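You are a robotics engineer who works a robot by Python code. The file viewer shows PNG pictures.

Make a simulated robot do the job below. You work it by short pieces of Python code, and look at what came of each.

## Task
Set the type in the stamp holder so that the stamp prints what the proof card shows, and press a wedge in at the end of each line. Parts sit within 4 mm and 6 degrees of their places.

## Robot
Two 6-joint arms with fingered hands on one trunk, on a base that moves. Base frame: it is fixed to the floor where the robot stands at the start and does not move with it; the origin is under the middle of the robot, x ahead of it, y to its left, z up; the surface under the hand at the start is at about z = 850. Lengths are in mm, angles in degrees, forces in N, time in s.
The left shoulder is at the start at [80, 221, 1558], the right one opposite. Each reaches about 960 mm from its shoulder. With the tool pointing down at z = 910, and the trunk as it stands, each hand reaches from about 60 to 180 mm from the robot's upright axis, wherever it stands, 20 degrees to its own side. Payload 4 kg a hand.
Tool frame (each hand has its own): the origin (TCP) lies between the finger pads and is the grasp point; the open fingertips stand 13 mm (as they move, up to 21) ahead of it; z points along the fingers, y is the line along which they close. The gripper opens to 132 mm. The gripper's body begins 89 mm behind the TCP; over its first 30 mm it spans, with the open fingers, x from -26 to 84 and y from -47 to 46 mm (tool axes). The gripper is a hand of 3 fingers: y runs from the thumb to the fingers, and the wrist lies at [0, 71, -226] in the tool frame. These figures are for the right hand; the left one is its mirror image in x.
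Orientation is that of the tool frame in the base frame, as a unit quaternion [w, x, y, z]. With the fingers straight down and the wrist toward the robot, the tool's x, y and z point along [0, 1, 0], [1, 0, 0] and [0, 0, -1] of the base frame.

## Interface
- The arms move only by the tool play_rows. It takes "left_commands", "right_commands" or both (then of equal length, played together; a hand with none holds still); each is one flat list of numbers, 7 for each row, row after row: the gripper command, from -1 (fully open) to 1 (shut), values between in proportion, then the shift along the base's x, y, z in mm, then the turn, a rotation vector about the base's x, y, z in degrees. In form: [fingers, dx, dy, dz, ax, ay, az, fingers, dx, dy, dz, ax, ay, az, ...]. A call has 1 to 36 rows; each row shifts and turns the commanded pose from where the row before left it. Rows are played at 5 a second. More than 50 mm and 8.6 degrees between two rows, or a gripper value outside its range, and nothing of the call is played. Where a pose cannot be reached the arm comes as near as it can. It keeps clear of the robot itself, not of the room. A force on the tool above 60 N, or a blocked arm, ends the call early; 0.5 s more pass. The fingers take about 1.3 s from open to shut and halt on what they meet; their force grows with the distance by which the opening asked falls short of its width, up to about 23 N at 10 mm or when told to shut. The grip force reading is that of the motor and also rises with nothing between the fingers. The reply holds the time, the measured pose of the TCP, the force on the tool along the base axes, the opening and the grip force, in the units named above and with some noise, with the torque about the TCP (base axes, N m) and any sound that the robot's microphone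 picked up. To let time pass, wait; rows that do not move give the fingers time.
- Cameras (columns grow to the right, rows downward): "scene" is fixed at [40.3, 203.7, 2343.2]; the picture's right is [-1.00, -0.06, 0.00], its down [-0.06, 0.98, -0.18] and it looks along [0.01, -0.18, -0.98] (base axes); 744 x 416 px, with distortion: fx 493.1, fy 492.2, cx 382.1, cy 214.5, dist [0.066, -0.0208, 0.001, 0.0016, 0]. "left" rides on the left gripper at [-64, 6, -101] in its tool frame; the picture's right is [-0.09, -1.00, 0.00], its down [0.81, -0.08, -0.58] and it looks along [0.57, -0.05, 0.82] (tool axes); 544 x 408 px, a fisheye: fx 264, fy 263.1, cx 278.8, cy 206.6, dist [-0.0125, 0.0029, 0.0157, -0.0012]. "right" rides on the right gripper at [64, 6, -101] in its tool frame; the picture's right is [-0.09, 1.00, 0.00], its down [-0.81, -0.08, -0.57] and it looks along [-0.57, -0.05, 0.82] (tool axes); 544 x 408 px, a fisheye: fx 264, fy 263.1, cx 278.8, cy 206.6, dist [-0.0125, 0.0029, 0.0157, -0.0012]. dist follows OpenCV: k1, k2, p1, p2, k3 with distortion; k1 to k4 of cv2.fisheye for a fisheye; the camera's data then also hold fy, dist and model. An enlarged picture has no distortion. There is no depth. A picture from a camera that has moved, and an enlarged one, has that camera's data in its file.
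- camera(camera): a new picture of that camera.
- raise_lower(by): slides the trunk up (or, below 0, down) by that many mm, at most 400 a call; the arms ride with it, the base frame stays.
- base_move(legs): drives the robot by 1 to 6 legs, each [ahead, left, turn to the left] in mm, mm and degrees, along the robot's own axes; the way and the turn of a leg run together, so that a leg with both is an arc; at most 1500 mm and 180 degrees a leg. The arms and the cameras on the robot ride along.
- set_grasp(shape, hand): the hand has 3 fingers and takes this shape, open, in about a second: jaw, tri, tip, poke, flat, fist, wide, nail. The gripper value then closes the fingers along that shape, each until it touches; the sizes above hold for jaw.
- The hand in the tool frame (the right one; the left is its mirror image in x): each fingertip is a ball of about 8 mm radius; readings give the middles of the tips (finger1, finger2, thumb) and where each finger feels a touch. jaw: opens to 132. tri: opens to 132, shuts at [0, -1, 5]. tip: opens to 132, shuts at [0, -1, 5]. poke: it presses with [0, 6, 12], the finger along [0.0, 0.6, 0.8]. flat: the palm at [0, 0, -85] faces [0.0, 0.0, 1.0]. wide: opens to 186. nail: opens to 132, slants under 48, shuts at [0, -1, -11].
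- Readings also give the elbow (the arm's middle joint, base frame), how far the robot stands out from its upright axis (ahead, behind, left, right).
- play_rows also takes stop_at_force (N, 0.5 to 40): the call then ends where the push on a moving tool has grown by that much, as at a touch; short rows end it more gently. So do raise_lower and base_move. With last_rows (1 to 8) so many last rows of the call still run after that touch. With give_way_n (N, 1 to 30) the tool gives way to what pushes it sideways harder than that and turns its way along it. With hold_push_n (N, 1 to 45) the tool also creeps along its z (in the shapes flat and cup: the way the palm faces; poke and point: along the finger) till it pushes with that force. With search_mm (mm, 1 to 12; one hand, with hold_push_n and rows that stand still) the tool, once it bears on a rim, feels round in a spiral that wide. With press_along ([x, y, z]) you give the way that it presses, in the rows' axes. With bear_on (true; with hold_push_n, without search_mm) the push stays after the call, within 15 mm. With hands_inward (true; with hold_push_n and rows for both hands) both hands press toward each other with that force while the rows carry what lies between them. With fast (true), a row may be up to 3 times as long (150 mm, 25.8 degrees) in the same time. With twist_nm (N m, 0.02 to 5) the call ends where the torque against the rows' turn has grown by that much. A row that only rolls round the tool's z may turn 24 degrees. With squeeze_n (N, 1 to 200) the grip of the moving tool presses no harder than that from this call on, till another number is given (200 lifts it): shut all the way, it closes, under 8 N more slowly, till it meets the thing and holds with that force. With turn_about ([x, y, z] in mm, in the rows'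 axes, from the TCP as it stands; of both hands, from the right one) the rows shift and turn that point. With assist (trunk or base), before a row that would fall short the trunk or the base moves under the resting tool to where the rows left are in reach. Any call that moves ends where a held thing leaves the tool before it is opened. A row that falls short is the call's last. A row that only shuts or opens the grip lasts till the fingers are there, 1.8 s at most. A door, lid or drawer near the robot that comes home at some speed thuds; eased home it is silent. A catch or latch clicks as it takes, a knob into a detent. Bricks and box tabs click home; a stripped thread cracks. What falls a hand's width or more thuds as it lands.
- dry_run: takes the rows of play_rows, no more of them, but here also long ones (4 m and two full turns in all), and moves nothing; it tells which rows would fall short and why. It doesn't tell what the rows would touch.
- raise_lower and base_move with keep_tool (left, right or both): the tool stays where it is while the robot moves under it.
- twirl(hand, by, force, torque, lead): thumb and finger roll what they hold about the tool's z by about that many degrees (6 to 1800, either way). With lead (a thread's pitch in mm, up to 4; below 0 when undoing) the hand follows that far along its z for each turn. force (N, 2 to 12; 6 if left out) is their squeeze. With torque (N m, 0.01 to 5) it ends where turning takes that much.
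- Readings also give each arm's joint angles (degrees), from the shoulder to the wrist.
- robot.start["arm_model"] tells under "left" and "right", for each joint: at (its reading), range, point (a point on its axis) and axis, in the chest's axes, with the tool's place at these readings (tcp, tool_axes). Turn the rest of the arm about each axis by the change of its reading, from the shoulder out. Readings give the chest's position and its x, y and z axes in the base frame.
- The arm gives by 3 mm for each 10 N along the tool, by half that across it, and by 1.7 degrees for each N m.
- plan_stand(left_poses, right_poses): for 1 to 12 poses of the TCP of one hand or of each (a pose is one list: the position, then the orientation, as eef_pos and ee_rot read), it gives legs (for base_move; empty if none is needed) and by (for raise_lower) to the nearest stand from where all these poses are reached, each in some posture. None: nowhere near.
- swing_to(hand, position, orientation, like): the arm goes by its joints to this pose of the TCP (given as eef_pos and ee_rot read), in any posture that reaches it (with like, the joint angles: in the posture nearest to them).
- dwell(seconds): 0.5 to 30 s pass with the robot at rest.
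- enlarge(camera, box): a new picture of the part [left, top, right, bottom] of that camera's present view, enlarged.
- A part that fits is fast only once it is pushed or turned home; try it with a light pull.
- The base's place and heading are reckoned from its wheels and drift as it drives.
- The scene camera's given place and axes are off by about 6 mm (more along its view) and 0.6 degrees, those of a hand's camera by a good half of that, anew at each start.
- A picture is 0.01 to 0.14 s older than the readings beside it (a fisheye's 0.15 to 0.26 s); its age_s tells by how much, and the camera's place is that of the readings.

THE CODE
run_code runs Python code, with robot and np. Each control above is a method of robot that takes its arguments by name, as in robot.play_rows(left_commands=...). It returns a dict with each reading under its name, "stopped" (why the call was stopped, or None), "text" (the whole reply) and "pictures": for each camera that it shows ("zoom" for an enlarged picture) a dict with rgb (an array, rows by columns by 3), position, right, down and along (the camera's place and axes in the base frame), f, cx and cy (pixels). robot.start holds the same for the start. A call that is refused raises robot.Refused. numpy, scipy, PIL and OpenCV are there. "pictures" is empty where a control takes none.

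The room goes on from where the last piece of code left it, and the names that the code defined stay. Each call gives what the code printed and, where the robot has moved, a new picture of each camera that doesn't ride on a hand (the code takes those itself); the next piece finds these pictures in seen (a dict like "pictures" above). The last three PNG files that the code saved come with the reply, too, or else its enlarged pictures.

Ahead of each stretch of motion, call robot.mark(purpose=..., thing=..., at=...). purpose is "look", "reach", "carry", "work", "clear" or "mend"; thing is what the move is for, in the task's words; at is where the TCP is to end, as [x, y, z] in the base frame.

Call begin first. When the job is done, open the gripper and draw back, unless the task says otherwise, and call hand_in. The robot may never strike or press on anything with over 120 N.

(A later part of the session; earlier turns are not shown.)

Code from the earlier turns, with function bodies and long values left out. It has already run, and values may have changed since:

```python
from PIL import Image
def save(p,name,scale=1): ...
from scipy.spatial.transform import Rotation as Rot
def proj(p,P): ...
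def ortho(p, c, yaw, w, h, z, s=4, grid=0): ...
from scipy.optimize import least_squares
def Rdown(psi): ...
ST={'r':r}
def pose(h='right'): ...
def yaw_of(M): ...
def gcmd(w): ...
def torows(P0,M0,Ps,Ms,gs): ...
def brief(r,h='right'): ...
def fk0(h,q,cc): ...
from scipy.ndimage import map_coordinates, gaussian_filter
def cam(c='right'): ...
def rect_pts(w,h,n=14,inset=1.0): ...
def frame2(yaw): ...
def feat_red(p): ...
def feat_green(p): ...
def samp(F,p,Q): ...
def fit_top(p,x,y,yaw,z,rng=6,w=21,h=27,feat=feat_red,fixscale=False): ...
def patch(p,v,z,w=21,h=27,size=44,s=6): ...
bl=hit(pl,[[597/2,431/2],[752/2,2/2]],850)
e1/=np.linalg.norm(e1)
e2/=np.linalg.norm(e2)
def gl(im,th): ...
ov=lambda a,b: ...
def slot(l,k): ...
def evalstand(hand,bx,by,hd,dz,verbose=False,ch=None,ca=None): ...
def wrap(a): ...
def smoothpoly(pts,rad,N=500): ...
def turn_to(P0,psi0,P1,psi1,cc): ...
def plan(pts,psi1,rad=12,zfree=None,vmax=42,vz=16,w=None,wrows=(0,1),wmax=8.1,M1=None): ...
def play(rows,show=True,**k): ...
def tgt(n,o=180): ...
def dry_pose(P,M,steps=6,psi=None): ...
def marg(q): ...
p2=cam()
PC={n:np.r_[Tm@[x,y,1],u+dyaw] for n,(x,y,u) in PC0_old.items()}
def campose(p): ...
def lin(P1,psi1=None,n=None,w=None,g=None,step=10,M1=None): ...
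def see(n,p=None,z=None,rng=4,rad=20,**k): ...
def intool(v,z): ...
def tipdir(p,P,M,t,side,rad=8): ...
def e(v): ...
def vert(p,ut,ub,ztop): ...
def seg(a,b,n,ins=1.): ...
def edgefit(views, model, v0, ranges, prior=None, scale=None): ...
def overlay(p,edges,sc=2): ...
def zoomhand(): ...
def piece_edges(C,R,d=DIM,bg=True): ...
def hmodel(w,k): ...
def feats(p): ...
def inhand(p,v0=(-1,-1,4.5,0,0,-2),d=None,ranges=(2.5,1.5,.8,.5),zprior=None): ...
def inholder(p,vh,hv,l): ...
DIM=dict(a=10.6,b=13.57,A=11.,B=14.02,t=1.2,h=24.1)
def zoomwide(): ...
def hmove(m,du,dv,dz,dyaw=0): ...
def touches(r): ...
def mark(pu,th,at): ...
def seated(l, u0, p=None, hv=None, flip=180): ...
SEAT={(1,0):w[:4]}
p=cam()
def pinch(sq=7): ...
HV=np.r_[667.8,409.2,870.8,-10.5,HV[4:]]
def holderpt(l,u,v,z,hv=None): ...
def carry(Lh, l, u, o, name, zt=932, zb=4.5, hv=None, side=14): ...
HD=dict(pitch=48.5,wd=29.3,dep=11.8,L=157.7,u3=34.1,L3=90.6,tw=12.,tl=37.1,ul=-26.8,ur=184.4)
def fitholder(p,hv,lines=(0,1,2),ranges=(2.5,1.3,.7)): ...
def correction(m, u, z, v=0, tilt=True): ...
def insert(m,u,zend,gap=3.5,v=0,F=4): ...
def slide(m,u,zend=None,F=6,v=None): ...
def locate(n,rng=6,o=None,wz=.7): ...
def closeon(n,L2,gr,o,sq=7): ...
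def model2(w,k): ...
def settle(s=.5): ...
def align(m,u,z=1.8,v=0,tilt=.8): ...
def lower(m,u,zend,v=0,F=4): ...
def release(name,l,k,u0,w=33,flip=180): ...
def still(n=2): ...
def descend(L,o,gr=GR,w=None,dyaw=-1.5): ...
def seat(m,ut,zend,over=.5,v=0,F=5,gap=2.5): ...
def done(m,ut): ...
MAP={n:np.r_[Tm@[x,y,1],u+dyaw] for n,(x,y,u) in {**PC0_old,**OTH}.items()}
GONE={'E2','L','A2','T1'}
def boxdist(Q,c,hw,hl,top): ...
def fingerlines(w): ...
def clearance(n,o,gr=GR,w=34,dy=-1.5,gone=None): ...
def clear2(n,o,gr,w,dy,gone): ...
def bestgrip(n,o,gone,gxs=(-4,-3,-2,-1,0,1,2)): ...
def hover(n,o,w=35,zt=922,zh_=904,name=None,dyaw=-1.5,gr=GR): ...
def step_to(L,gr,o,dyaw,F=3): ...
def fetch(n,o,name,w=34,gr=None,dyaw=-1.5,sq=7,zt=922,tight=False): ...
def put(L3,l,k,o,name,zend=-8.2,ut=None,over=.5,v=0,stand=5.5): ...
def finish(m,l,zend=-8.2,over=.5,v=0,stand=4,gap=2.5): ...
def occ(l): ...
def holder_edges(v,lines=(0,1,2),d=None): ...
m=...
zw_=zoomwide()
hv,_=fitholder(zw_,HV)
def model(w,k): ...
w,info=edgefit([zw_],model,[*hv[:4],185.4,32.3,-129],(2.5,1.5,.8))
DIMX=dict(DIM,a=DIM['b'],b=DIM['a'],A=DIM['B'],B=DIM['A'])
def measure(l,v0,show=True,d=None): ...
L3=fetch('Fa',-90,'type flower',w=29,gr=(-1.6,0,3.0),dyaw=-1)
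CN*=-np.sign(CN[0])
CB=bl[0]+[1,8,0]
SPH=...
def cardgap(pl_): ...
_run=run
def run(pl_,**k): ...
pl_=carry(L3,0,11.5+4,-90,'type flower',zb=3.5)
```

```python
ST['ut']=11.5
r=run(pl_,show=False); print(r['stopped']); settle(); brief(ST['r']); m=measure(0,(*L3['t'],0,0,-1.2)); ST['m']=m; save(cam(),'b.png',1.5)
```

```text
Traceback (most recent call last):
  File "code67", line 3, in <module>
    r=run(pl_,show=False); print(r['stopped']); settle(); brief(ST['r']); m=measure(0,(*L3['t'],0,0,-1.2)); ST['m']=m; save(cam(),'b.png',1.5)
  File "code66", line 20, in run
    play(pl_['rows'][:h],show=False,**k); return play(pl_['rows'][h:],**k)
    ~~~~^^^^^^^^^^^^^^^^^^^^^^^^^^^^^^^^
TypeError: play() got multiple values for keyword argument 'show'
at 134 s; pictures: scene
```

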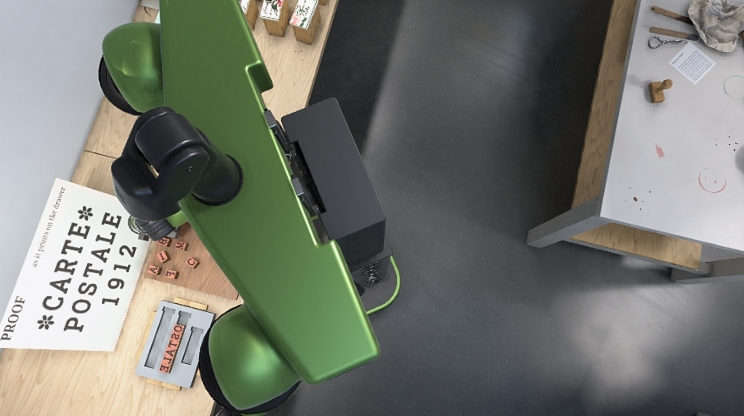

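```python
def run(pl_,show=False,**k):
    g=cardgap(pl_); assert g>10,('card',g)
    if pl_['n']>36:
        a=np.array(pl_['rows']).reshape(-1,7); P,M=pose(); Ps=[];Ms=[]
        for row in a: P=P+row[1:4]; M=Rot.from_rotvec(np.radians(row[4:])).as_matrix()@M; Ps.append(P); Ms.append(M)
        idx=list(range(1,len(a)-1,2))+[len(a)-1]; t=robot.dry_run(right_commands=torows(*pose(),[Ps[i] for i in idx],[Ms[i] for i in idx],[1]*len(idx)))['text']
        assert 'fall short' not in t,t
        h=max(3,pl_['n']-36)*7
        r=play(pl_['rows'][:h],show=False,**k); assert r['stopped'] is None,r['stopped']
        return play(pl_['rows'][h:],show=show,**k)
    return _run(pl_,show=show,**k)
r=run(pl_); print(r['stopped']); settle(); brief(ST['r']); m=measure(0,(*L3['t'],0,0,-1.2)); ST['m']=m; save(cam(),'b.png',1.5)
```

```text
stopped in row 9 (right hand): the held thing left the tool; the commanded pose is now the measured one
t 139.3 stop None pos [716.5, 188.3, 930.2] yaw 90.4 zax [0.156, 0.201, -0.967] F [0.0, 0.3, 0.1] w 0.2 gf 7.0 q [-22.5, 8.1, 0.0, 83.5, -25.0, -107.7, -41.2] tips [[12.0, 4.2, 4.3], [-12.0, 4.7, 4.0], [0.2, -3.7, 3.5]]
in hand [-3.68 -1.55 -2.63  0.14 12.36  7.45] 0.051 holder [670.08 412.03 870.61 -10.55] 0.022 81 | bottom [207.55  87.44  38.53] top [212.36  89.84  62.39] yaw 3.3
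at 139 s; pictures: scene, a.png, b.png
```

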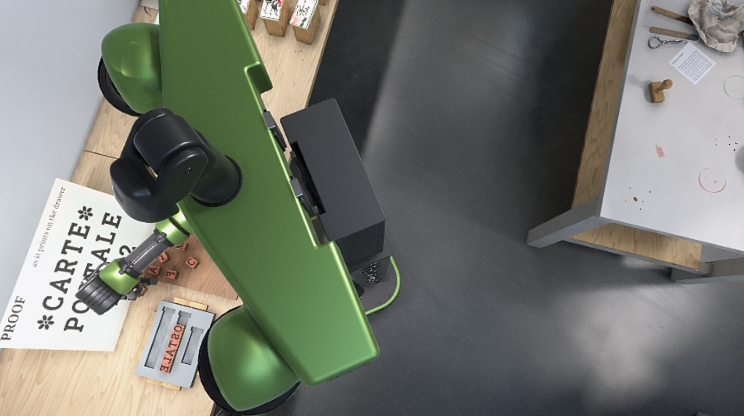

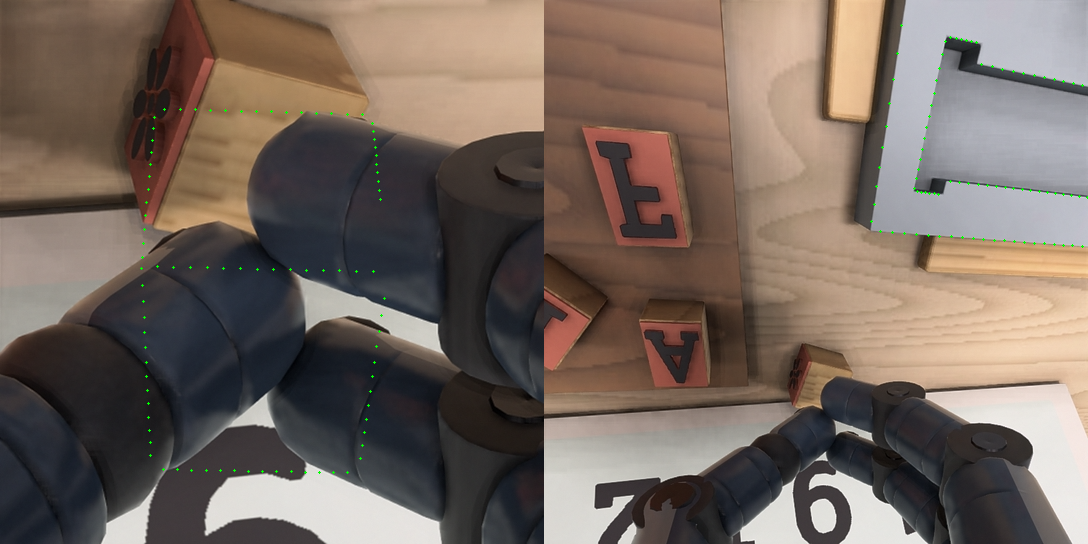

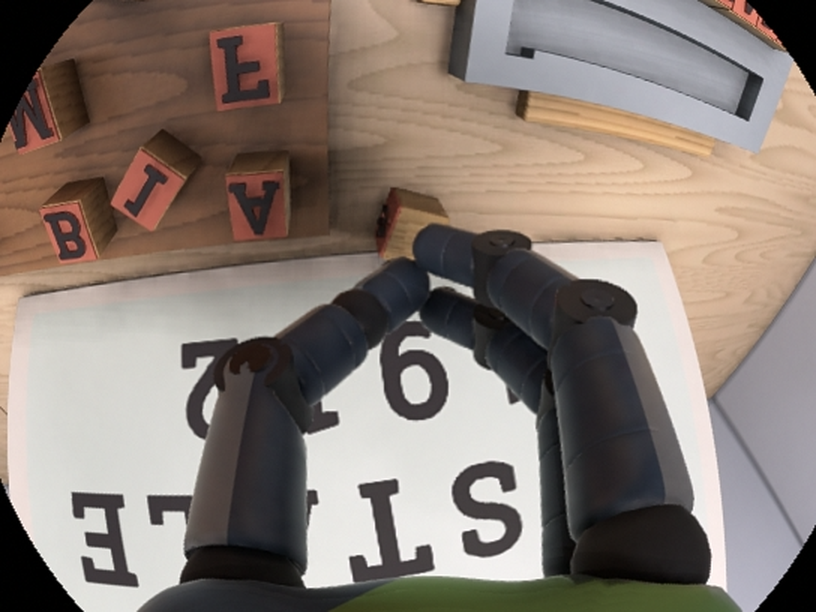

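```python
print(ST['r']['text'])
pd=cam(); zd=robot.enlarge(camera='right',box=[235,110,325,200])['pictures']['zoom']; save(zd,'a.png',2)
print(campose(zd))
Image.fromarray(ortho(pd,[700,170],-10.5,200,160,851,s=5,grid=10)).save('b.png')
zs_=robot.enlarge(camera='scene',box=[115,245,205,310])['pictures']['zoom']; save(zs_,'c.png',1.5)
```

```text
time: 139.3
left_eef_pos: [414.9, 530.8, 1040.4]
left_ee_rot: [0.181, 0.419, 0.818, 0.35]
left_contact_force: [0.4, 0.6, 0.9]
left_mean force: [0.12, 0.1, 0.08]
left_moment: [0.03, 0.02, -0.01]
left_grip_width: 132.1
left_grasp_force: 0.1
left_shape: jaw
left_fingertips: [[-11.6, 74.3, 4.7], [12.2, 74.0, 5.0], [0.1, -75.4, 4.1]]
left_joint angles: [29.6, -23.9, 0.0, 128.2, 2.5, -98.4, -20.4]
left_elbow: [134.1, 175.3, 1200.9]
right_eef_pos: [716.5, 188.3, 930.2]
right_ee_rot: [0.078, 0.005, 0.992, 0.102]
right_contact_force: [0.0, 0.3, 0.1]
right_mean force: [-0.01, -0.1, -0.01]
right_moment: [0.0, -0.01, 0.04]
right_grip_width: 0.2
right_grasp_force: 7.0
right_shape: tip
right_fingertips: [[12.0, 4.2, 4.3], [-12.0, 4.7, 4.0], [0.2, -3.7, 3.5]]
right_joint angles: [-22.5, 8.1, 0.0, 83.5, -25.0, -107.7, -41.2]
right_elbow: [453.6, -47.5, 1188.8]
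trunk travel left (down, up): [-811.0, 29.0]
robot x, y, heading: [226.7, 43.7, 27.0]
stands out: [536.0, 290.0, 386.0, 314.0]
chest position: [226.6, 44.0, 1557.8]
chest axes: [[0.8916, 0.4528, -0.0017], [-0.4528, 0.8916, -0.0006], [0.0013, 0.0013, 1.0]]
(array([716.29, 188.95, 930.2 ]), array([[-0.99, -0.01,  0.15],
       [ 0.03,  0.98,  0.2 ],
       [-0.15,  0.2 , -0.97]]))
at 139 s; pictures: a.png, b.png, c.png
```

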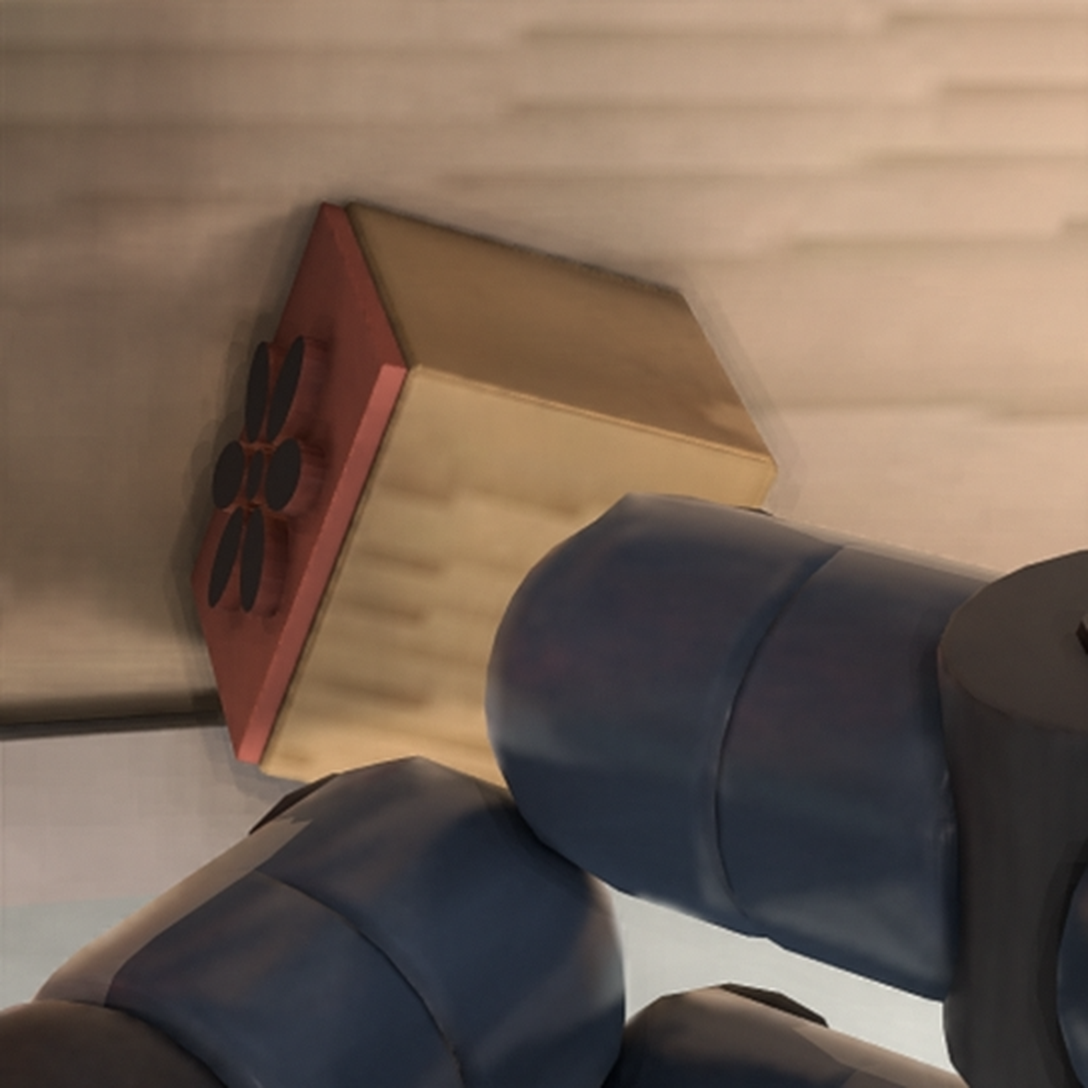

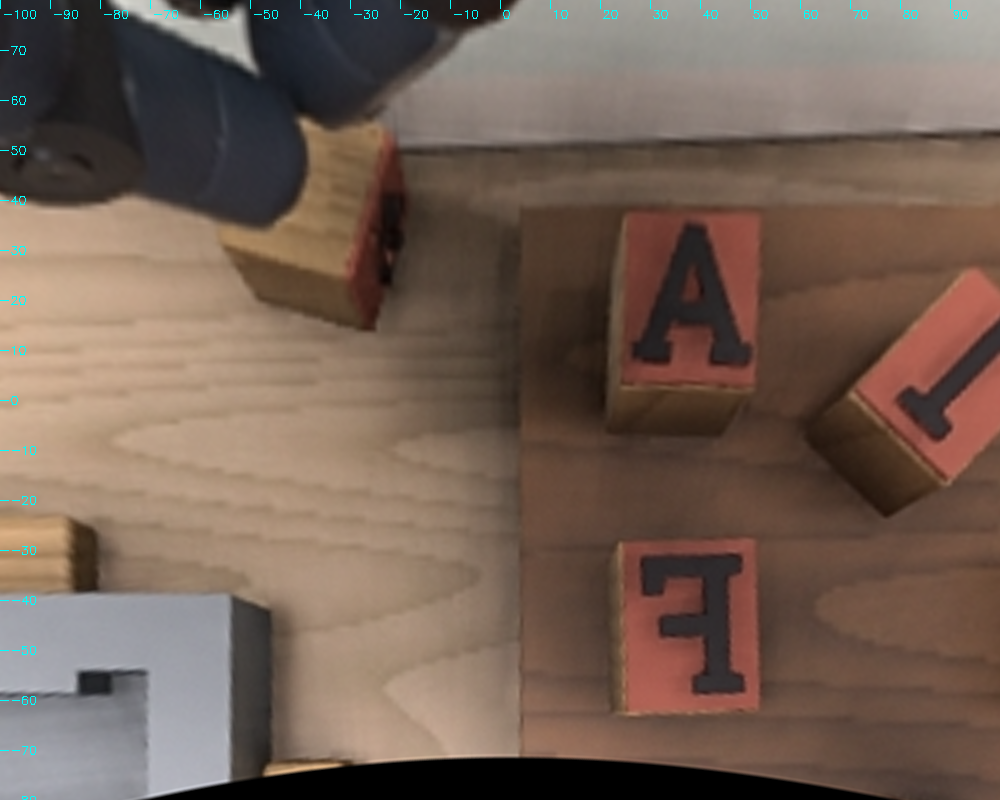

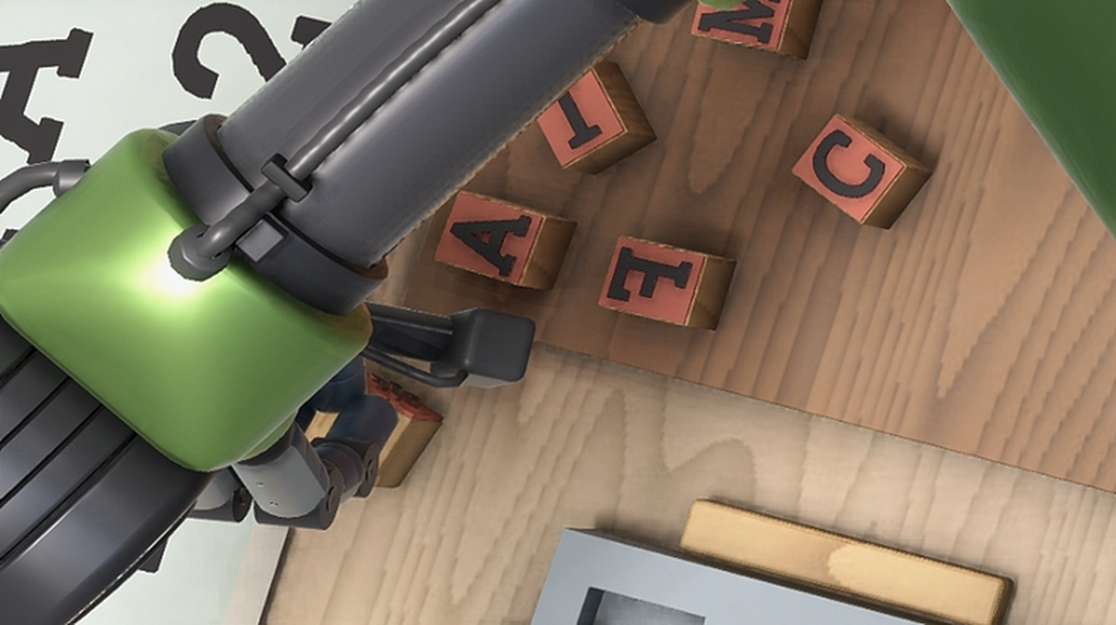

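```python
uv=np.array([(350,203),(410,368),(682,292),(777,466),(262,770),(324,203),(387,364),(240,760),(191,578)])/2.
def lying(w):
    b=np.radians(w[3]); a=np.array([np.cos(b),np.sin(b),0]); l=np.array([-a[1],a[0],0]); up=np.array([0,0,1.]); c=np.array(w[:3])
    T=lambda s_,t,h:c+a*s_+l*t+up*h
    return np.array([T(10.3,-14,0),T(10.3,-14,22),T(-12.5,-14,0),T(-12.5,-14,22),T(10.3,14,22),T(11.9,-13.6,.4),T(11.9,-13.6,21.6),T(11.9,13.6,21.6),T(11.9,13.6,.4)])
o=least_squares(lambda w:(proj(zd,lying(w))-uv).ravel(),[735,200,851,-116]); FALL=o.x; print('fallen',FALL,np.abs(o.fun).max())
for n in ('A1','1a','F','B'):
    PC.setdefault(n,MAP[n].copy()); v,sc_,zz=see(n,pd,rng=5); print(n,v,round(sc_),v[:3]-MAP[n])
# wedges
for n in ('W1','W2','W3'):
    c=MAP[n]
    def model(w,k):
        B=frame2(c[2]); O=np.array([w[0],w[1],w[2]]); a,b=w[3],w[4]; T=lambda Q:O+Q[:,:2]@B
        return [(T(seg([a,-b,0],[a,b,0],12)),B[0],'lum',1,.03),(T(seg([-a,-b,0],[-a,b,0],12)),-B[0],'lum',1,.03),(T(seg([-a,b,0],[a,b,0],5)),B[1],'green',1,.03),(T(seg([-a,-b,0],[a,-b,0],5)),-B[1],'green',1,.03)]
    if n!='W1':
        w,info=edgefit([p2],model,[c[0]-1.5,c[1],878,5.6,17.6],(4,2.5,1.5),prior=lambda w:np.full(10,(w[4]-17.65)*3)); print(n,w,info,c)
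Image.fromarray(np.hstack([ortho(p2,MAP['W2'][:2],-10.4,140,70,878,s=5,grid=10),ortho(p,MAP['W2'][:2],-10.4,140,70,878,s=5,grid=10)])).save('a.png')
```

```text
fallen [ 737.65  197.79  847.15 -116.79] 3.4309547188760234
A1 [697.99 138.37 -12.37   1.02] 38 [ 1.81 -1.62 -1.46]
1a [678.24  97.85 -54.54   1.01] 39 [ 1.59 -1.85 -0.24]
F [646.48 147.81  -8.99   1.01] 42 [ 1.64 -1.52 -0.28]
B [682.56  52.79 -12.94   1.01] 28 [ 1.55 -2.19 -0.33]
W2 [462.1   69.25 880.82   5.47  17.65] {'n': 44, 'med': 0.05472871196918658, 'cnt': [12, 12, 5, 5]} [456.9   73.59 -10.41]
W3 [453.34  20.97 880.36   5.46  17.65] {'n': 44, 'med': 0.011396621251775284, 'cnt': [12, 12, 5, 5]} [447.94  24.79 -10.41]
at 139 s; pictures: a.png
```

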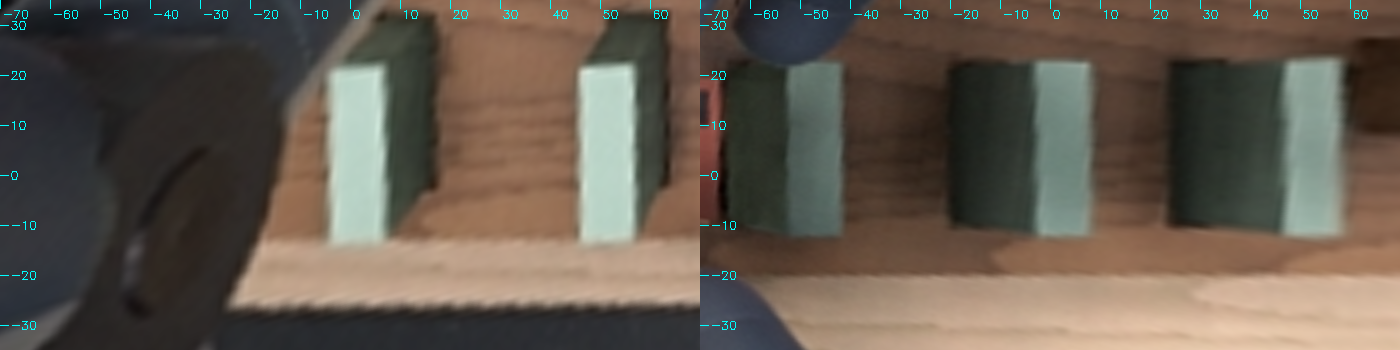

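```python
for n in ('W1','W2','W3'): MAP[n]=MAP[n]+[5.3,-4,0]; PC[n]=MAP[n].copy()
WTOP=-6; GR=np.array([-.9,0,2.2]); ST['dim']=DIM
def bestgrip(n,o,gone,gxs=(-2,-1,0,1),gzs=(2.2,)):
    best=None
    for gx in gxs:
      for gy in (-2,-1.5,-.75,0,.75,1.5,2):
        for w in (31.5,33,34.5):
          for dy in (-5,-3,-1.5,1,3):
            for gz in gzs:
                nb,own=clear2(n,o,(gx,gy,gz),w,dy,gone)
                s_=min(nb.min()+.3,own.min(),2.5)-.2*abs(gx+1)-.06*abs(dy+1.5)-.05*abs(gy)
                if best is None or s_>best[0]: best=(round(float(s_),2),(gx,gy,gz),w,dy,nb.round(1).tolist(),own.round(1).tolist())
    return best
g=set(GONE)
for n,o in [('2',180),('1a',180),('9',180),('Fb',180),('E1',180),('P',180),('1b',0),('T2',180),('R',180),('A1',180),('C',0)]:
    print(n,o,bestgrip(n,o,g)); g.add(n)
print(GONE)
```

```text
2 180 (-0.93, (0, 2, 2.2), 31.5, -5, [11.0, -0.7, 20.0], [0.7, -0.4, 3.5])
1a 180 (2.13, (-1, 0, 2.2), 33, 1, [9.7, 2.0, 3.4], [2.5, 2.8, 2.3])
9 180 (0.54, (-1, 0, 2.2), 31.5, -5, [1.6, 0.6, 0.5], [2.8, 1.2, 1.5])
Fb 180 (-0.88, (-1, -2, 2.2), 31.5, -1.5, [20.0, 14.3, -1.1], [4.2, 3.6, -0.5])
E1 180 (0.25, (-1, 2, 2.2), 33, -1.5, [0.0, 0.5, 20.0], [0.9, 0.4, 4.3])
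P 180 (0.42, (-2, 0.75, 2.2), 31.5, 3, [1.3, 0.7, 20.0], [0.9, 1.6, 2.3])
1b 0 (-0.43, (-1, 2, 2.2), 31.5, -1.5, [5.7, -0.5, 17.1], [0.2, -0.3, 3.5])
T2 180 (2.5, (-1, 0, 2.2), 34.5, -1.5, [20.0, 20.0, 4.7], [3.7, 3.1, 3.0])
R 180 (2.5, (-1, 0, 2.2), 34.5, -1.5, [20, 20, 20], [3.7, 3.1, 3.0])
A1 180 (-0.03, (-1, 1.5, 2.2), 31.5, 1, [-0.1, 0.1, 20.0], [0.2, 0.6, 3.0])
C 0 (2.5, (-1, 0, 2.2), 34.5, -1.5, [20.0, 20.0, 8.6], [3.7, 3.1, 3.0])
{'A2', 'Fa', 'S', 'T1', 'L', 'E2', 'O'}
at 139 s; pictures: none, as the robot has not moved
```

```python
def twostep(n,o,w=34.5,dy=-1.5,gx=-.9,gz=2.2):
    ys=np.arange(-6,6.01,.25); nb=np.array([clear2(n,o,(gx,y,gz),w,dy,GONE)[0].min() for y in ys]); ow=np.array([clear2(n,o,(gx,y,gz),w,dy,GONE)[1].min() for y in ys])
    y2=ys[np.argmax(np.minimum(nb,1.6)*3+np.minimum(ow,2.5)-.01*np.abs(ys))]; out=dict(end=(gx,y2,gz),nb=nb[ys==y2][0].round(1),own=ow[ys==y2][0].round(1))
    y1=ys[np.argmin(np.abs(ys-y2)+100*(ow<1.5))]
    for z1 in np.arange(gz+3,9,.5):
        c=clear2(n,o,(gx,y1,z1),w,dy,GONE)[0].min()
        if c>=2: break
    out.update(mid=(gx,y1,z1),nbmid=round(c,1)); return out
def fetch2(n,o,name,w=34.5,dyaw=-1.5,sq=7,zt=922):
    ts=twostep(n,o,w,dyaw); print(ts); mid=np.array(ts['mid']); end=np.array(ts['end'])
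    pl_=hover(n,o,w=w,name=name,dyaw=dyaw,zt=zt,gr=mid); r=run(pl_); assert r['stopped'] is None,r['stopped']
    settle(); L=locate(n); print(n,'rows',pl_['n'],'turn',round(pl_['dpsi']),'seen at',L['t'],round(L['sc']),round(L['dz'],1),round(L['med'],3),'map error',L['v'][:3]-PC[n])
    assert L['sc']>12 and abs(L['dz'])<4; PC[n]=L['v'][:3].copy()
    r=descend(L,o,mid,dyaw=dyaw); L=locate(n,3); ST['L']=L; print('half way',r['stopped'],touches(r),L['t']); assert r['stopped'] is None
    Mg=Rdown(L['v'][2]+o+dyaw); d=L['X']-Mg@end-L['P']; rv=np.degrees(Rot.from_matrix(Mg@L['M'].T).as_rotvec()); g=ST['g']
    r=play([g,d[0]*.6,d[1]*.6,d[2]*.5,*rv,g,d[0]*.4,d[1]*.4,d[2]*.5,0,0,0],stop_at_force=5,show=False); settle()
    L2=locate(n,4); ST['L']=L2; print('before closing',r['stopped'],touches(r),L2['t'],round(L2['dz'],1))
    assert r['stopped'] is None and abs(L2['t'][2]-end[2])<2.2 and abs(L2['t'][0]-end[0])<3
    L3=closeon(n,L2,np.array([end[0],L2['t'][1],end[2]]),o,sq); ST['L']=L3; GONE.add(n); assert 21<ST['r']['right_grip_width']<27
    return L3
ST['w']=.2; ST['g']=gcmd(.2)
P,M=pose(); T_,psi=tgt('2',180)
print(twostep('2',180,dy=-3))
L3=fetch2('2',180,'type 2',dyaw=-3,zt=930)
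```

```text
{'end': (-0.9, np.float64(6.0), 2.2), 'nb': np.float64(0.8), 'own': np.float64(-2.9), 'mid': (-0.9, np.float64(1.25), np.float64(8.7)), 'nbmid': np.float64(1.3)}
{'end': (-0.9, np.float64(6.0), 2.2), 'nb': np.float64(0.8), 'own': np.float64(-2.9), 'mid': (-0.9, np.float64(1.25), np.float64(8.7)), 'nbmid': np.float64(1.3)}
2 rows 12 turn 77 seen at [ 4.28 -0.69 19.49] 17 0.6 0.077 map error [ 0.15 -7.36 -0.23]
half way None [] [2.61 1.04 8.42]
before closing None [] [0.77 3.29 1.62] 0.3
held [-5.48  5.9   1.79] 0.9 -2.0 23.9 ['right_touch: [[10.6, 14.5, 5.0], [-8.2, 14.7, 3.8], [0.4, -14.6, 4.2]]']
at 147 s; pictures: scene, l.png
```

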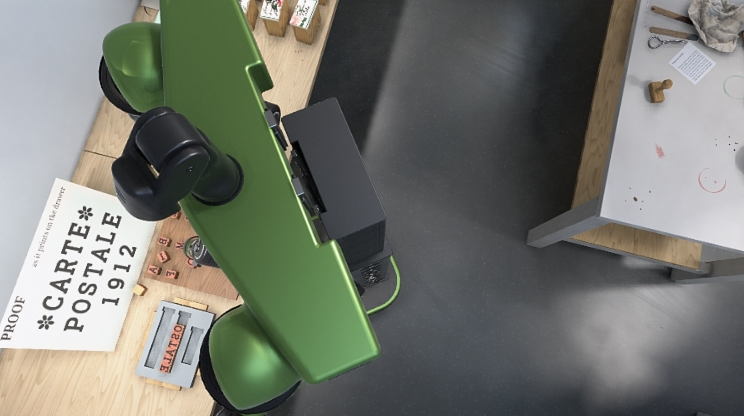

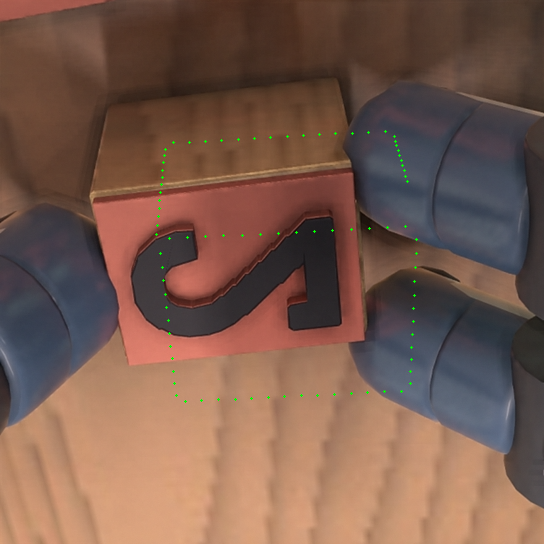

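```python
def feat_red(p):
    f=gaussian_filter(p['rgb'].astype(float),(1,1,0)); return np.clip((f[...,0]-2*f[...,1]+f[...,2])/(f.sum(2)+20),.03,.2)*600
fit_top.__defaults__=(6,21,27,feat_red,False)
def expect(n,t):
    P,M=campose(cam()); PC[n][:2]=(P+M@np.array(t))[:2]
def closeon(n,L2,gr,o,sq=7):
    e=L2['t']-gr; e[1]*=.7; rows=[]
    if abs(e[0])>.9 or e[2]>.5 or e[2]<-1.2 or abs(e[1])>1.2: rows+=[ST['g'],*(L2['M']@e*.8),0,0,0]
    r=play(rows+[1,0,0,0,0,0,0],squeeze_n=sq,show=False); expect(n,[gr[0],.3,gr[2]]); L3=locate(n,4)
    print('held',L3['t'],round(L3['sc']),round(L3['med'],3),round(wrap(L3['v'][2]+o-yaw_of(L3['M'])),1),r['right_grip_width'],touches(r)); return L3
expect('2',[0,0,2]); L3=locate('2',4); print(L3['t'],L3['sc'],L3['med'],L3['dz'],wrap(L3['v'][2]+180-yaw_of(L3['M']))); save(cam(),'b.png',1.5)
```

```text
[0.88 0.17 2.21] 48.561168952621315 0.01967277113666771 0.27930398800606326 2.048181239169992
at 147 s; pictures: l.png, b.png
```

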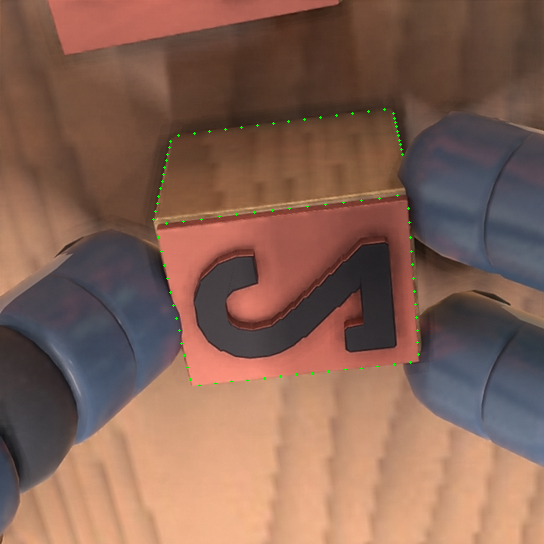

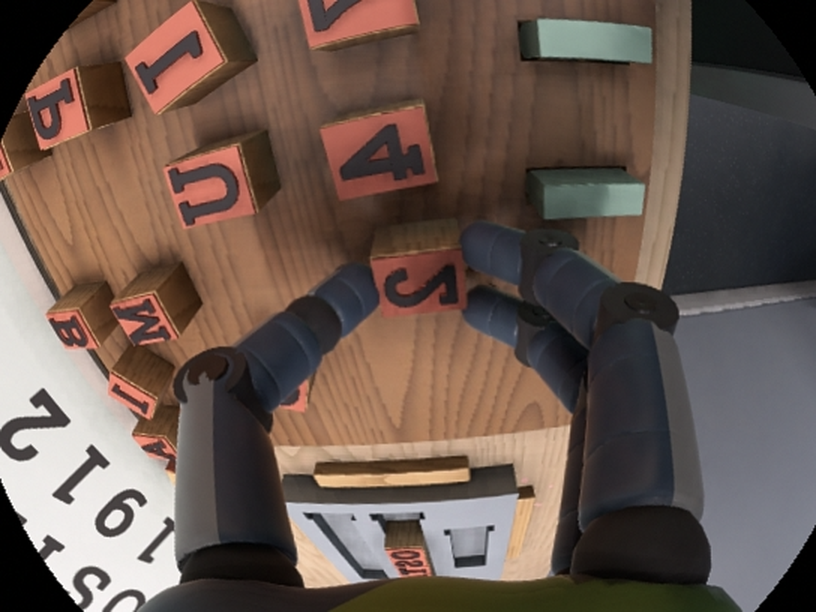

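```python
def done(m,ut): return m['bot'][2]<-2.8 and abs((m['bot'][0]+m['top'][0])/2-ut)<1.3 and abs(m['bot'][1])<1.1
def setin(L3,l,k,o,name,zend=-5.2,w=31.2,over=.4,v=0):
    m=put(L3,l,k,o,name,stand=5); m=finish(m,l,zend=zend,over=over,v=v)
    if done(m,ST['ut']): release(name,l,k,ST['ut'],w=w,flip=o)
    else: raise RuntimeError('not in place')
setin(L3,2,0,180,'type 2',over=.2)
```

```text
carry rows 13 -1
in hand [ 0.92  0.5   2.16  1.22  0.37 -2.86] 0.016 holder [668.82 409.64 872.32 -10.55] 0.066 177 | bottom [17.64 -0.65  4.06] top [17.4  -1.15 28.51] yaw 1.07
seat None [0.0, 0.0, 0.2] ['right_touch: [[10.6, 13.7, 5.0], [-8.1, 14.9, 5.0], [-0.1, -14.2, 4.2]]']
in hand [ 0.13  0.4   2.87  1.    2.15 -3.  ] 0.058 holder [667.76 410.63 871.21 -10.54] 0.041 159 | bottom [11.52 -0.2  -6.67] top [10.46 -0.57 17.76] yaw -0.28
released 31.0 [] seated u,v,z,yaw [11.78 -0.36 14.33 -0.8 ] 0.023
at 155 s; pictures: scene, a.png, s.png
```

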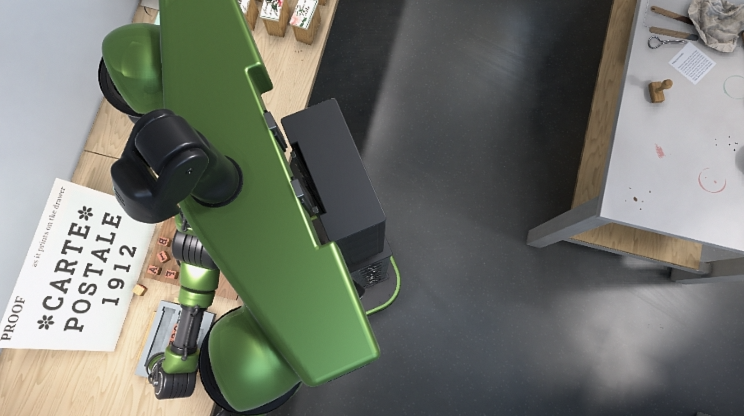

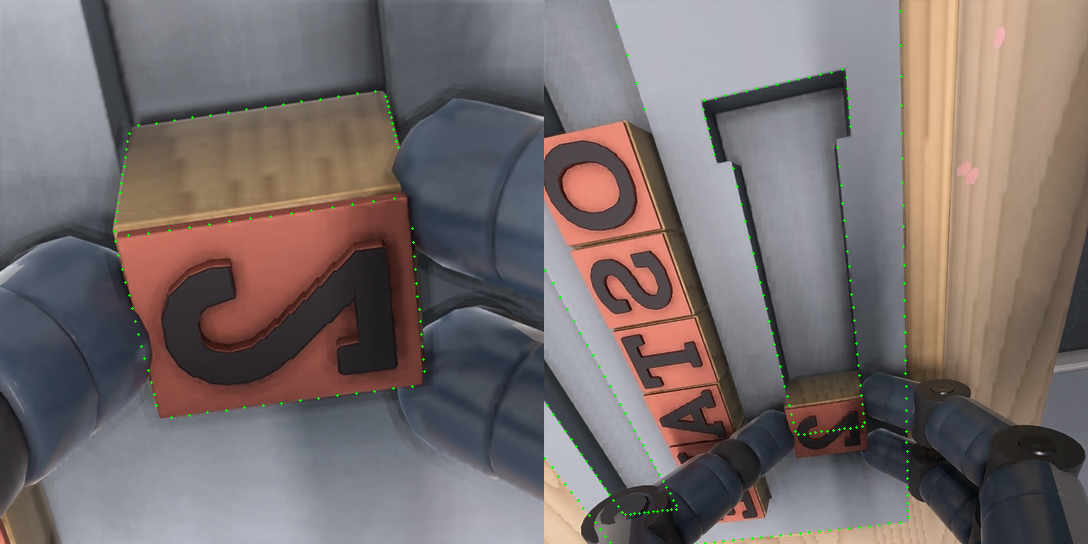

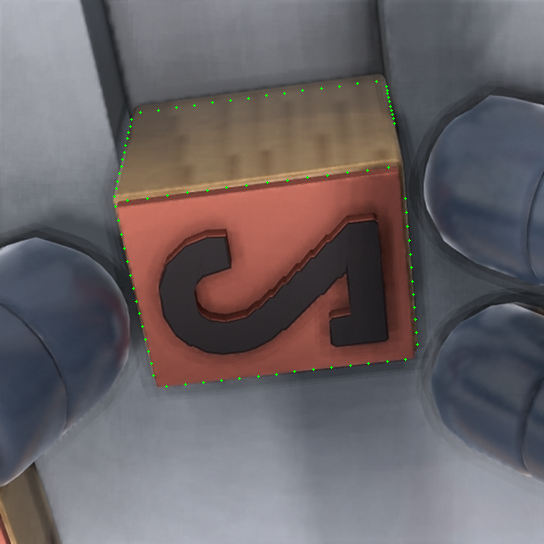

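```python
PC['1a']=MAP['1a']+[1,-.5,0]
L3=fetch('1a',180,'type 1',w=33,dyaw=.5); assert L3['t'][2]<3.0
setin(L3,2,1,180,'type 1')
```

```text
1a rows 11 turn -40 seen at [ 0.58  1.22 17.73] 52 0.2 0.022 map error [ 0.39 -0.46 -0.26]
before closing None [] [-1.    0.36  3.49] -0.4
held [-1.44 -0.65  2.29] 37 0.036 -1.7 25.5 ['right_touch: [[9.9, 13.5, 5.1], [-11.0, 12.9, 5.7], [0.3, -14.3, 3.9]]']
carry rows 12 45
in hand [-1.55 -0.27  2.21  0.52  0.92  2.21] 0.03 holder [669.13 410.24 869.97 -10.56] 0.058 181 | bottom [39.28  1.07  3.47] top [38.85  0.75 27.93] yaw -0.81
align [-0.6   0.99 -1.29] [0.91 0.44 0.81]
in hand [-1.54 -0.28  2.2   0.49  0.92  2.22] 0.032 holder [668.01 409.8  871.19 -10.4 ] 0.062 179 | bottom [38.87 -0.22  3.  ] top [38.69 -0.21 27.46] yaw 0.16
seat None [-0.2, -0.7, -0.8] ['right_touch: [[10.1, 13.1, 4.3], [-11.0, 13.2, 4.6], [-0.2, -13.5, 4.6]]']
in hand [-1.62 -0.16  2.3   0.5   0.97  2.11] 0.026 holder [668.05 409.63 871.52 -10.54] 0.058 163 | bottom [33.72  0.19 -5.89] top [33.53  0.15 18.57] yaw 0.29
released 30.9 [] seated u,v,z,yaw [33.83 -0.04 13.96 -0.05] 0.025
at 170 s; pictures: scene, l.png, a.png, s.png
```

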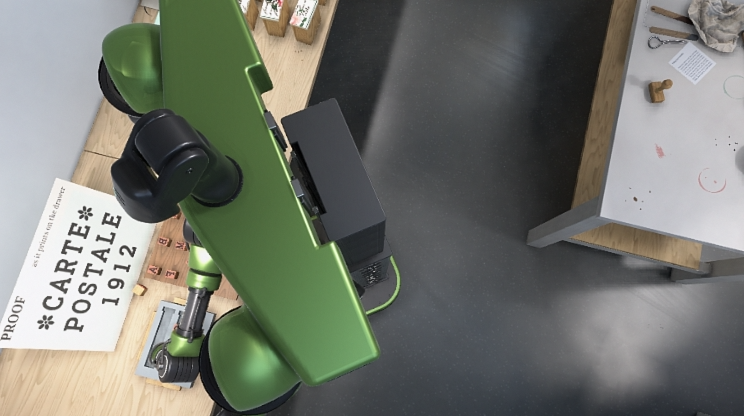

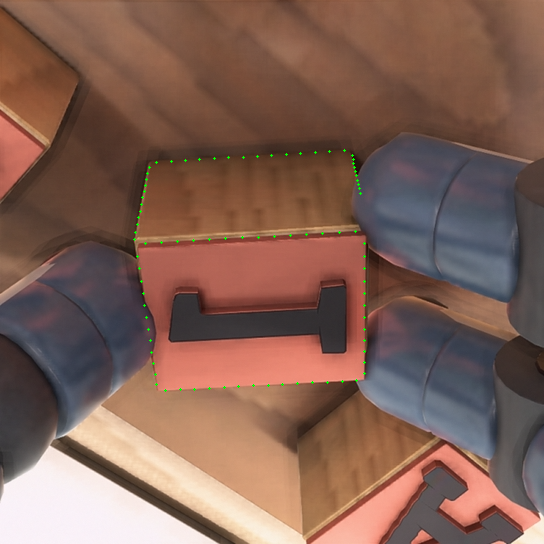

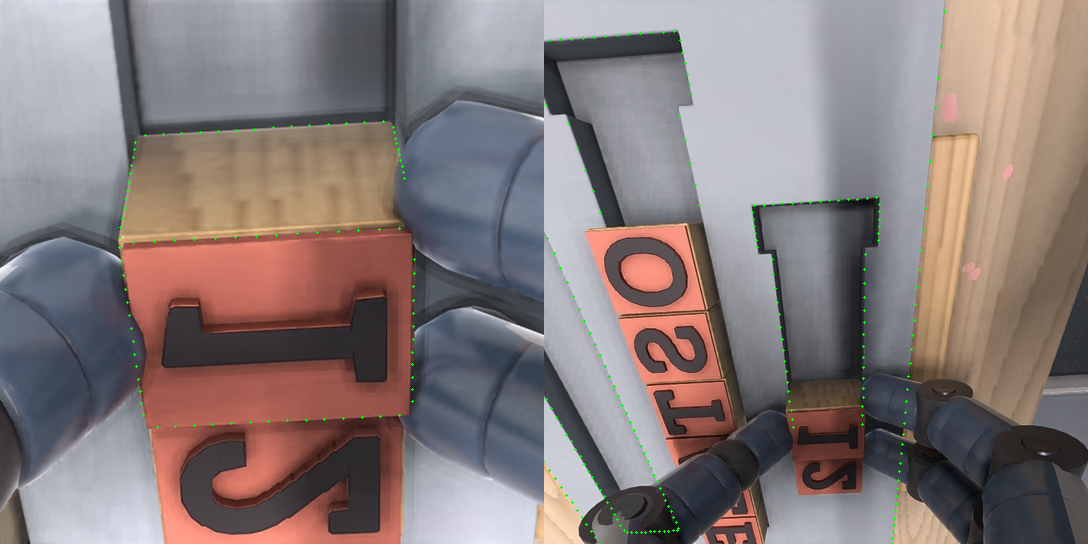

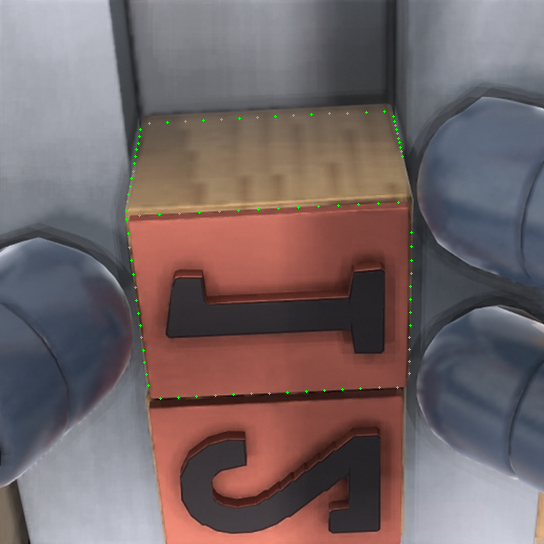

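```python
L3=fetch('9',180,'type 9',w=31.5,dyaw=-3.5,gr=(-.9,0,2.3),tight=True); assert L3['t'][2]<3.0
setin(L3,2,2,180,'type 9')
```

```text
9 rows 14 turn -2 seen at [-2.47  0.21 19.7 ] 49 -0.5 0.027 map error [ 1.34 -1.56 -0.39]
half way None [] [ 0.56 -0.66  6.2 ]
before closing None [] [-0.58  0.07  2.6 ] 0.7
held [-0.14 -0.1   2.33] 40 0.052 3.1 23.8 ['right_touch: [[11.8, 14.1, 5.0], [-9.4, 14.0, 5.7], [0.2, -14.4, 3.6]]']
carry rows 15 -3
in hand [-0.14 -0.28  2.81  0.05  0.6  -2.68] 0.016 holder [668.88 410.25 871.26 -10.49] 0.055 193 | bottom [63.47 -0.12  1.39] top [63.27 -0.07 25.85] yaw -0.46
seat None [-1.3, -1.2, 1.1] ['right_touch: [[11.0, 12.6, 5.3], [-10.0, 13.8, 5.2], [0.3, -13.8, 3.9]]']
in hand [-0.01  0.03  2.8   0.18  0.66 -2.78] 0.016 holder [668.43 409.52 871.27 -10.45] 0.049 179 | bottom [55.95  0.29 -4.79] top [55.65  0.34 19.67] yaw 0.14
released 30.2 [] seated u,v,z,yaw [56.29 -0.3  14.19  0.45] 0.023
at 187 s; pictures: scene, l.png, a.png, s.png
```

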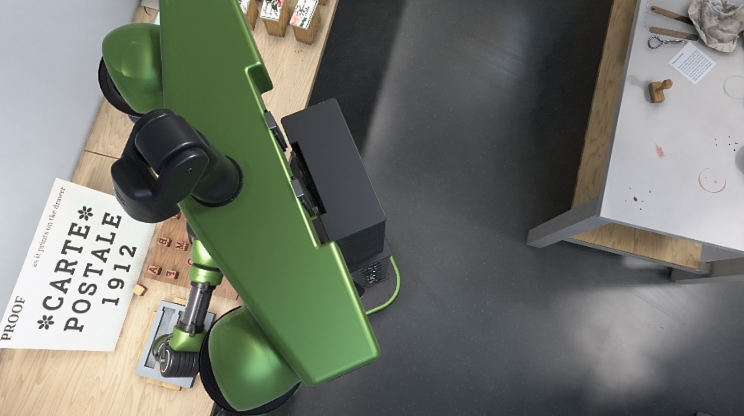

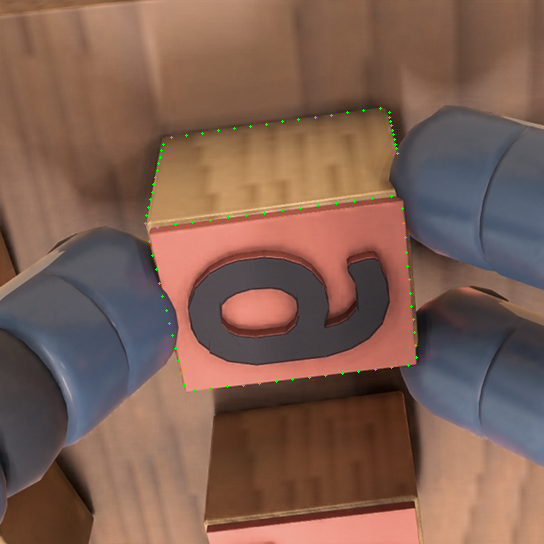

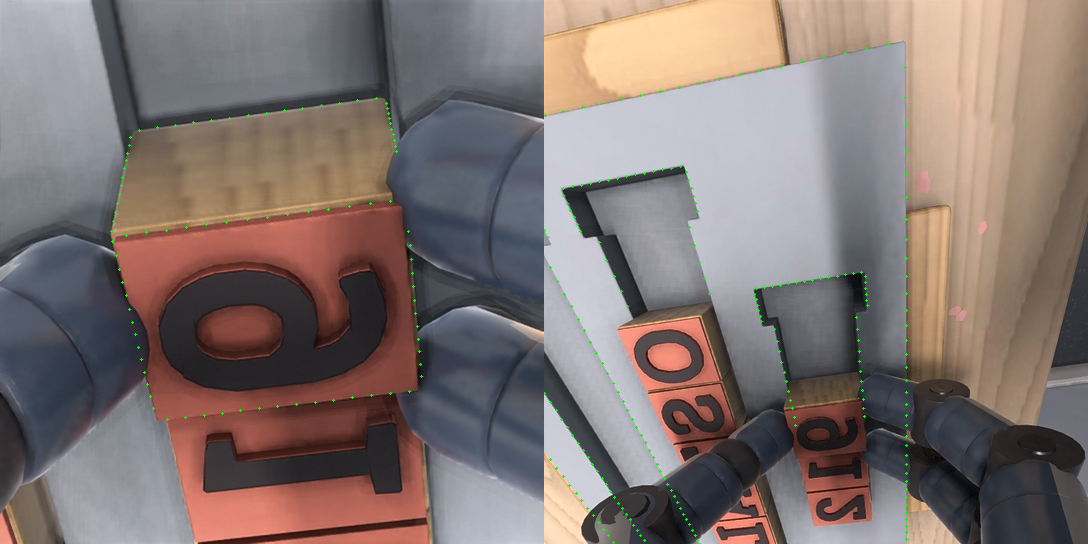

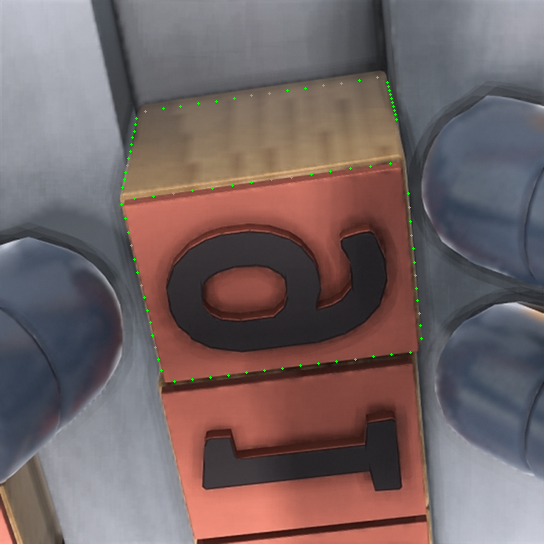

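```python
L3=fetch2('Fb',180,'type flower'); assert L3['t'][2]<3.0
setin(L3,0,0,180,'type flower',over=.2,zend=-4.9,v=.1)
```

```text
{'end': (-0.9, np.float64(-6.0), 2.2), 'nb': np.float64(1.1), 'own': np.float64(-3.0), 'mid': (-0.9, np.float64(-1.5), np.float64(8.7)), 'nbmid': np.float64(0.4)}
Fb rows 13 turn 5 seen at [-0.81 -1.36 17.99] 49 -0.2 0.022 map error [ 0.47  0.06 -0.25]
half way None [] [-0.78 -1.1   8.49]
before closing None [] [-0.33 -2.96  1.99] 0.4
held [-0.31 -0.52  2.01] 38 0.044 1.2 24.3 ['right_touch: [[10.8, 13.6, 5.6], [-9.9, 13.4, 4.9], [-1.0, -13.6, 4.2]]']
carry rows 16 -3
in hand [-0.07 -0.3   1.57  1.44 -0.27 -1.12] 0.016 holder [667.34 409.17 871.52 -10.51] 0.027 94 | bottom [16.34  1.96  1.53] top [16.32  1.29 25.98] yaw -0.09
align [-1.12  1.04  0.68] [0.26 1.23 0.09]
in hand [-0.18 -0.48  1.43  0.04  1.36 -1.21] 0.013 holder [668.79 409.2  871.24 -10.53] 0.031 92 | bottom [17.74 -1.17  2.51] top [17.09 -0.78 26.96] yaw 0.52
align [ 1.23  1.5  -0.31] [ 1.06 -0.95 -0.53]
in hand [-0.17 -0.48  1.42  0.01  1.39 -1.23] 0.016 holder [668.38 409.59 870.77 -10.62] 0.038 93 | bottom [15.7   0.62  2.77] top [15.5   0.7  27.23] yaw -0.35
seat None [-1.7, -2.1, -0.6] ['right_touch: [[11.3, 12.7, 4.6], [-9.7, 14.2, 4.9], [0.1, -14.3, 3.6]]']
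in hand [ 0.04 -0.27  1.5   0.11  3.11 -1.34] 0.014 holder [667.91 410.04 870.05 -10.47] 0.029 90 | bottom [11.48  0.21 -4.17] top [10.62  0.29 20.28] yaw 0.21
released 31.3 [] seated u,v,z,yaw [13.89  0.09 14.43  0.59] 0.023
at 207 s; pictures: scene, l.png, a.png, s.png
```

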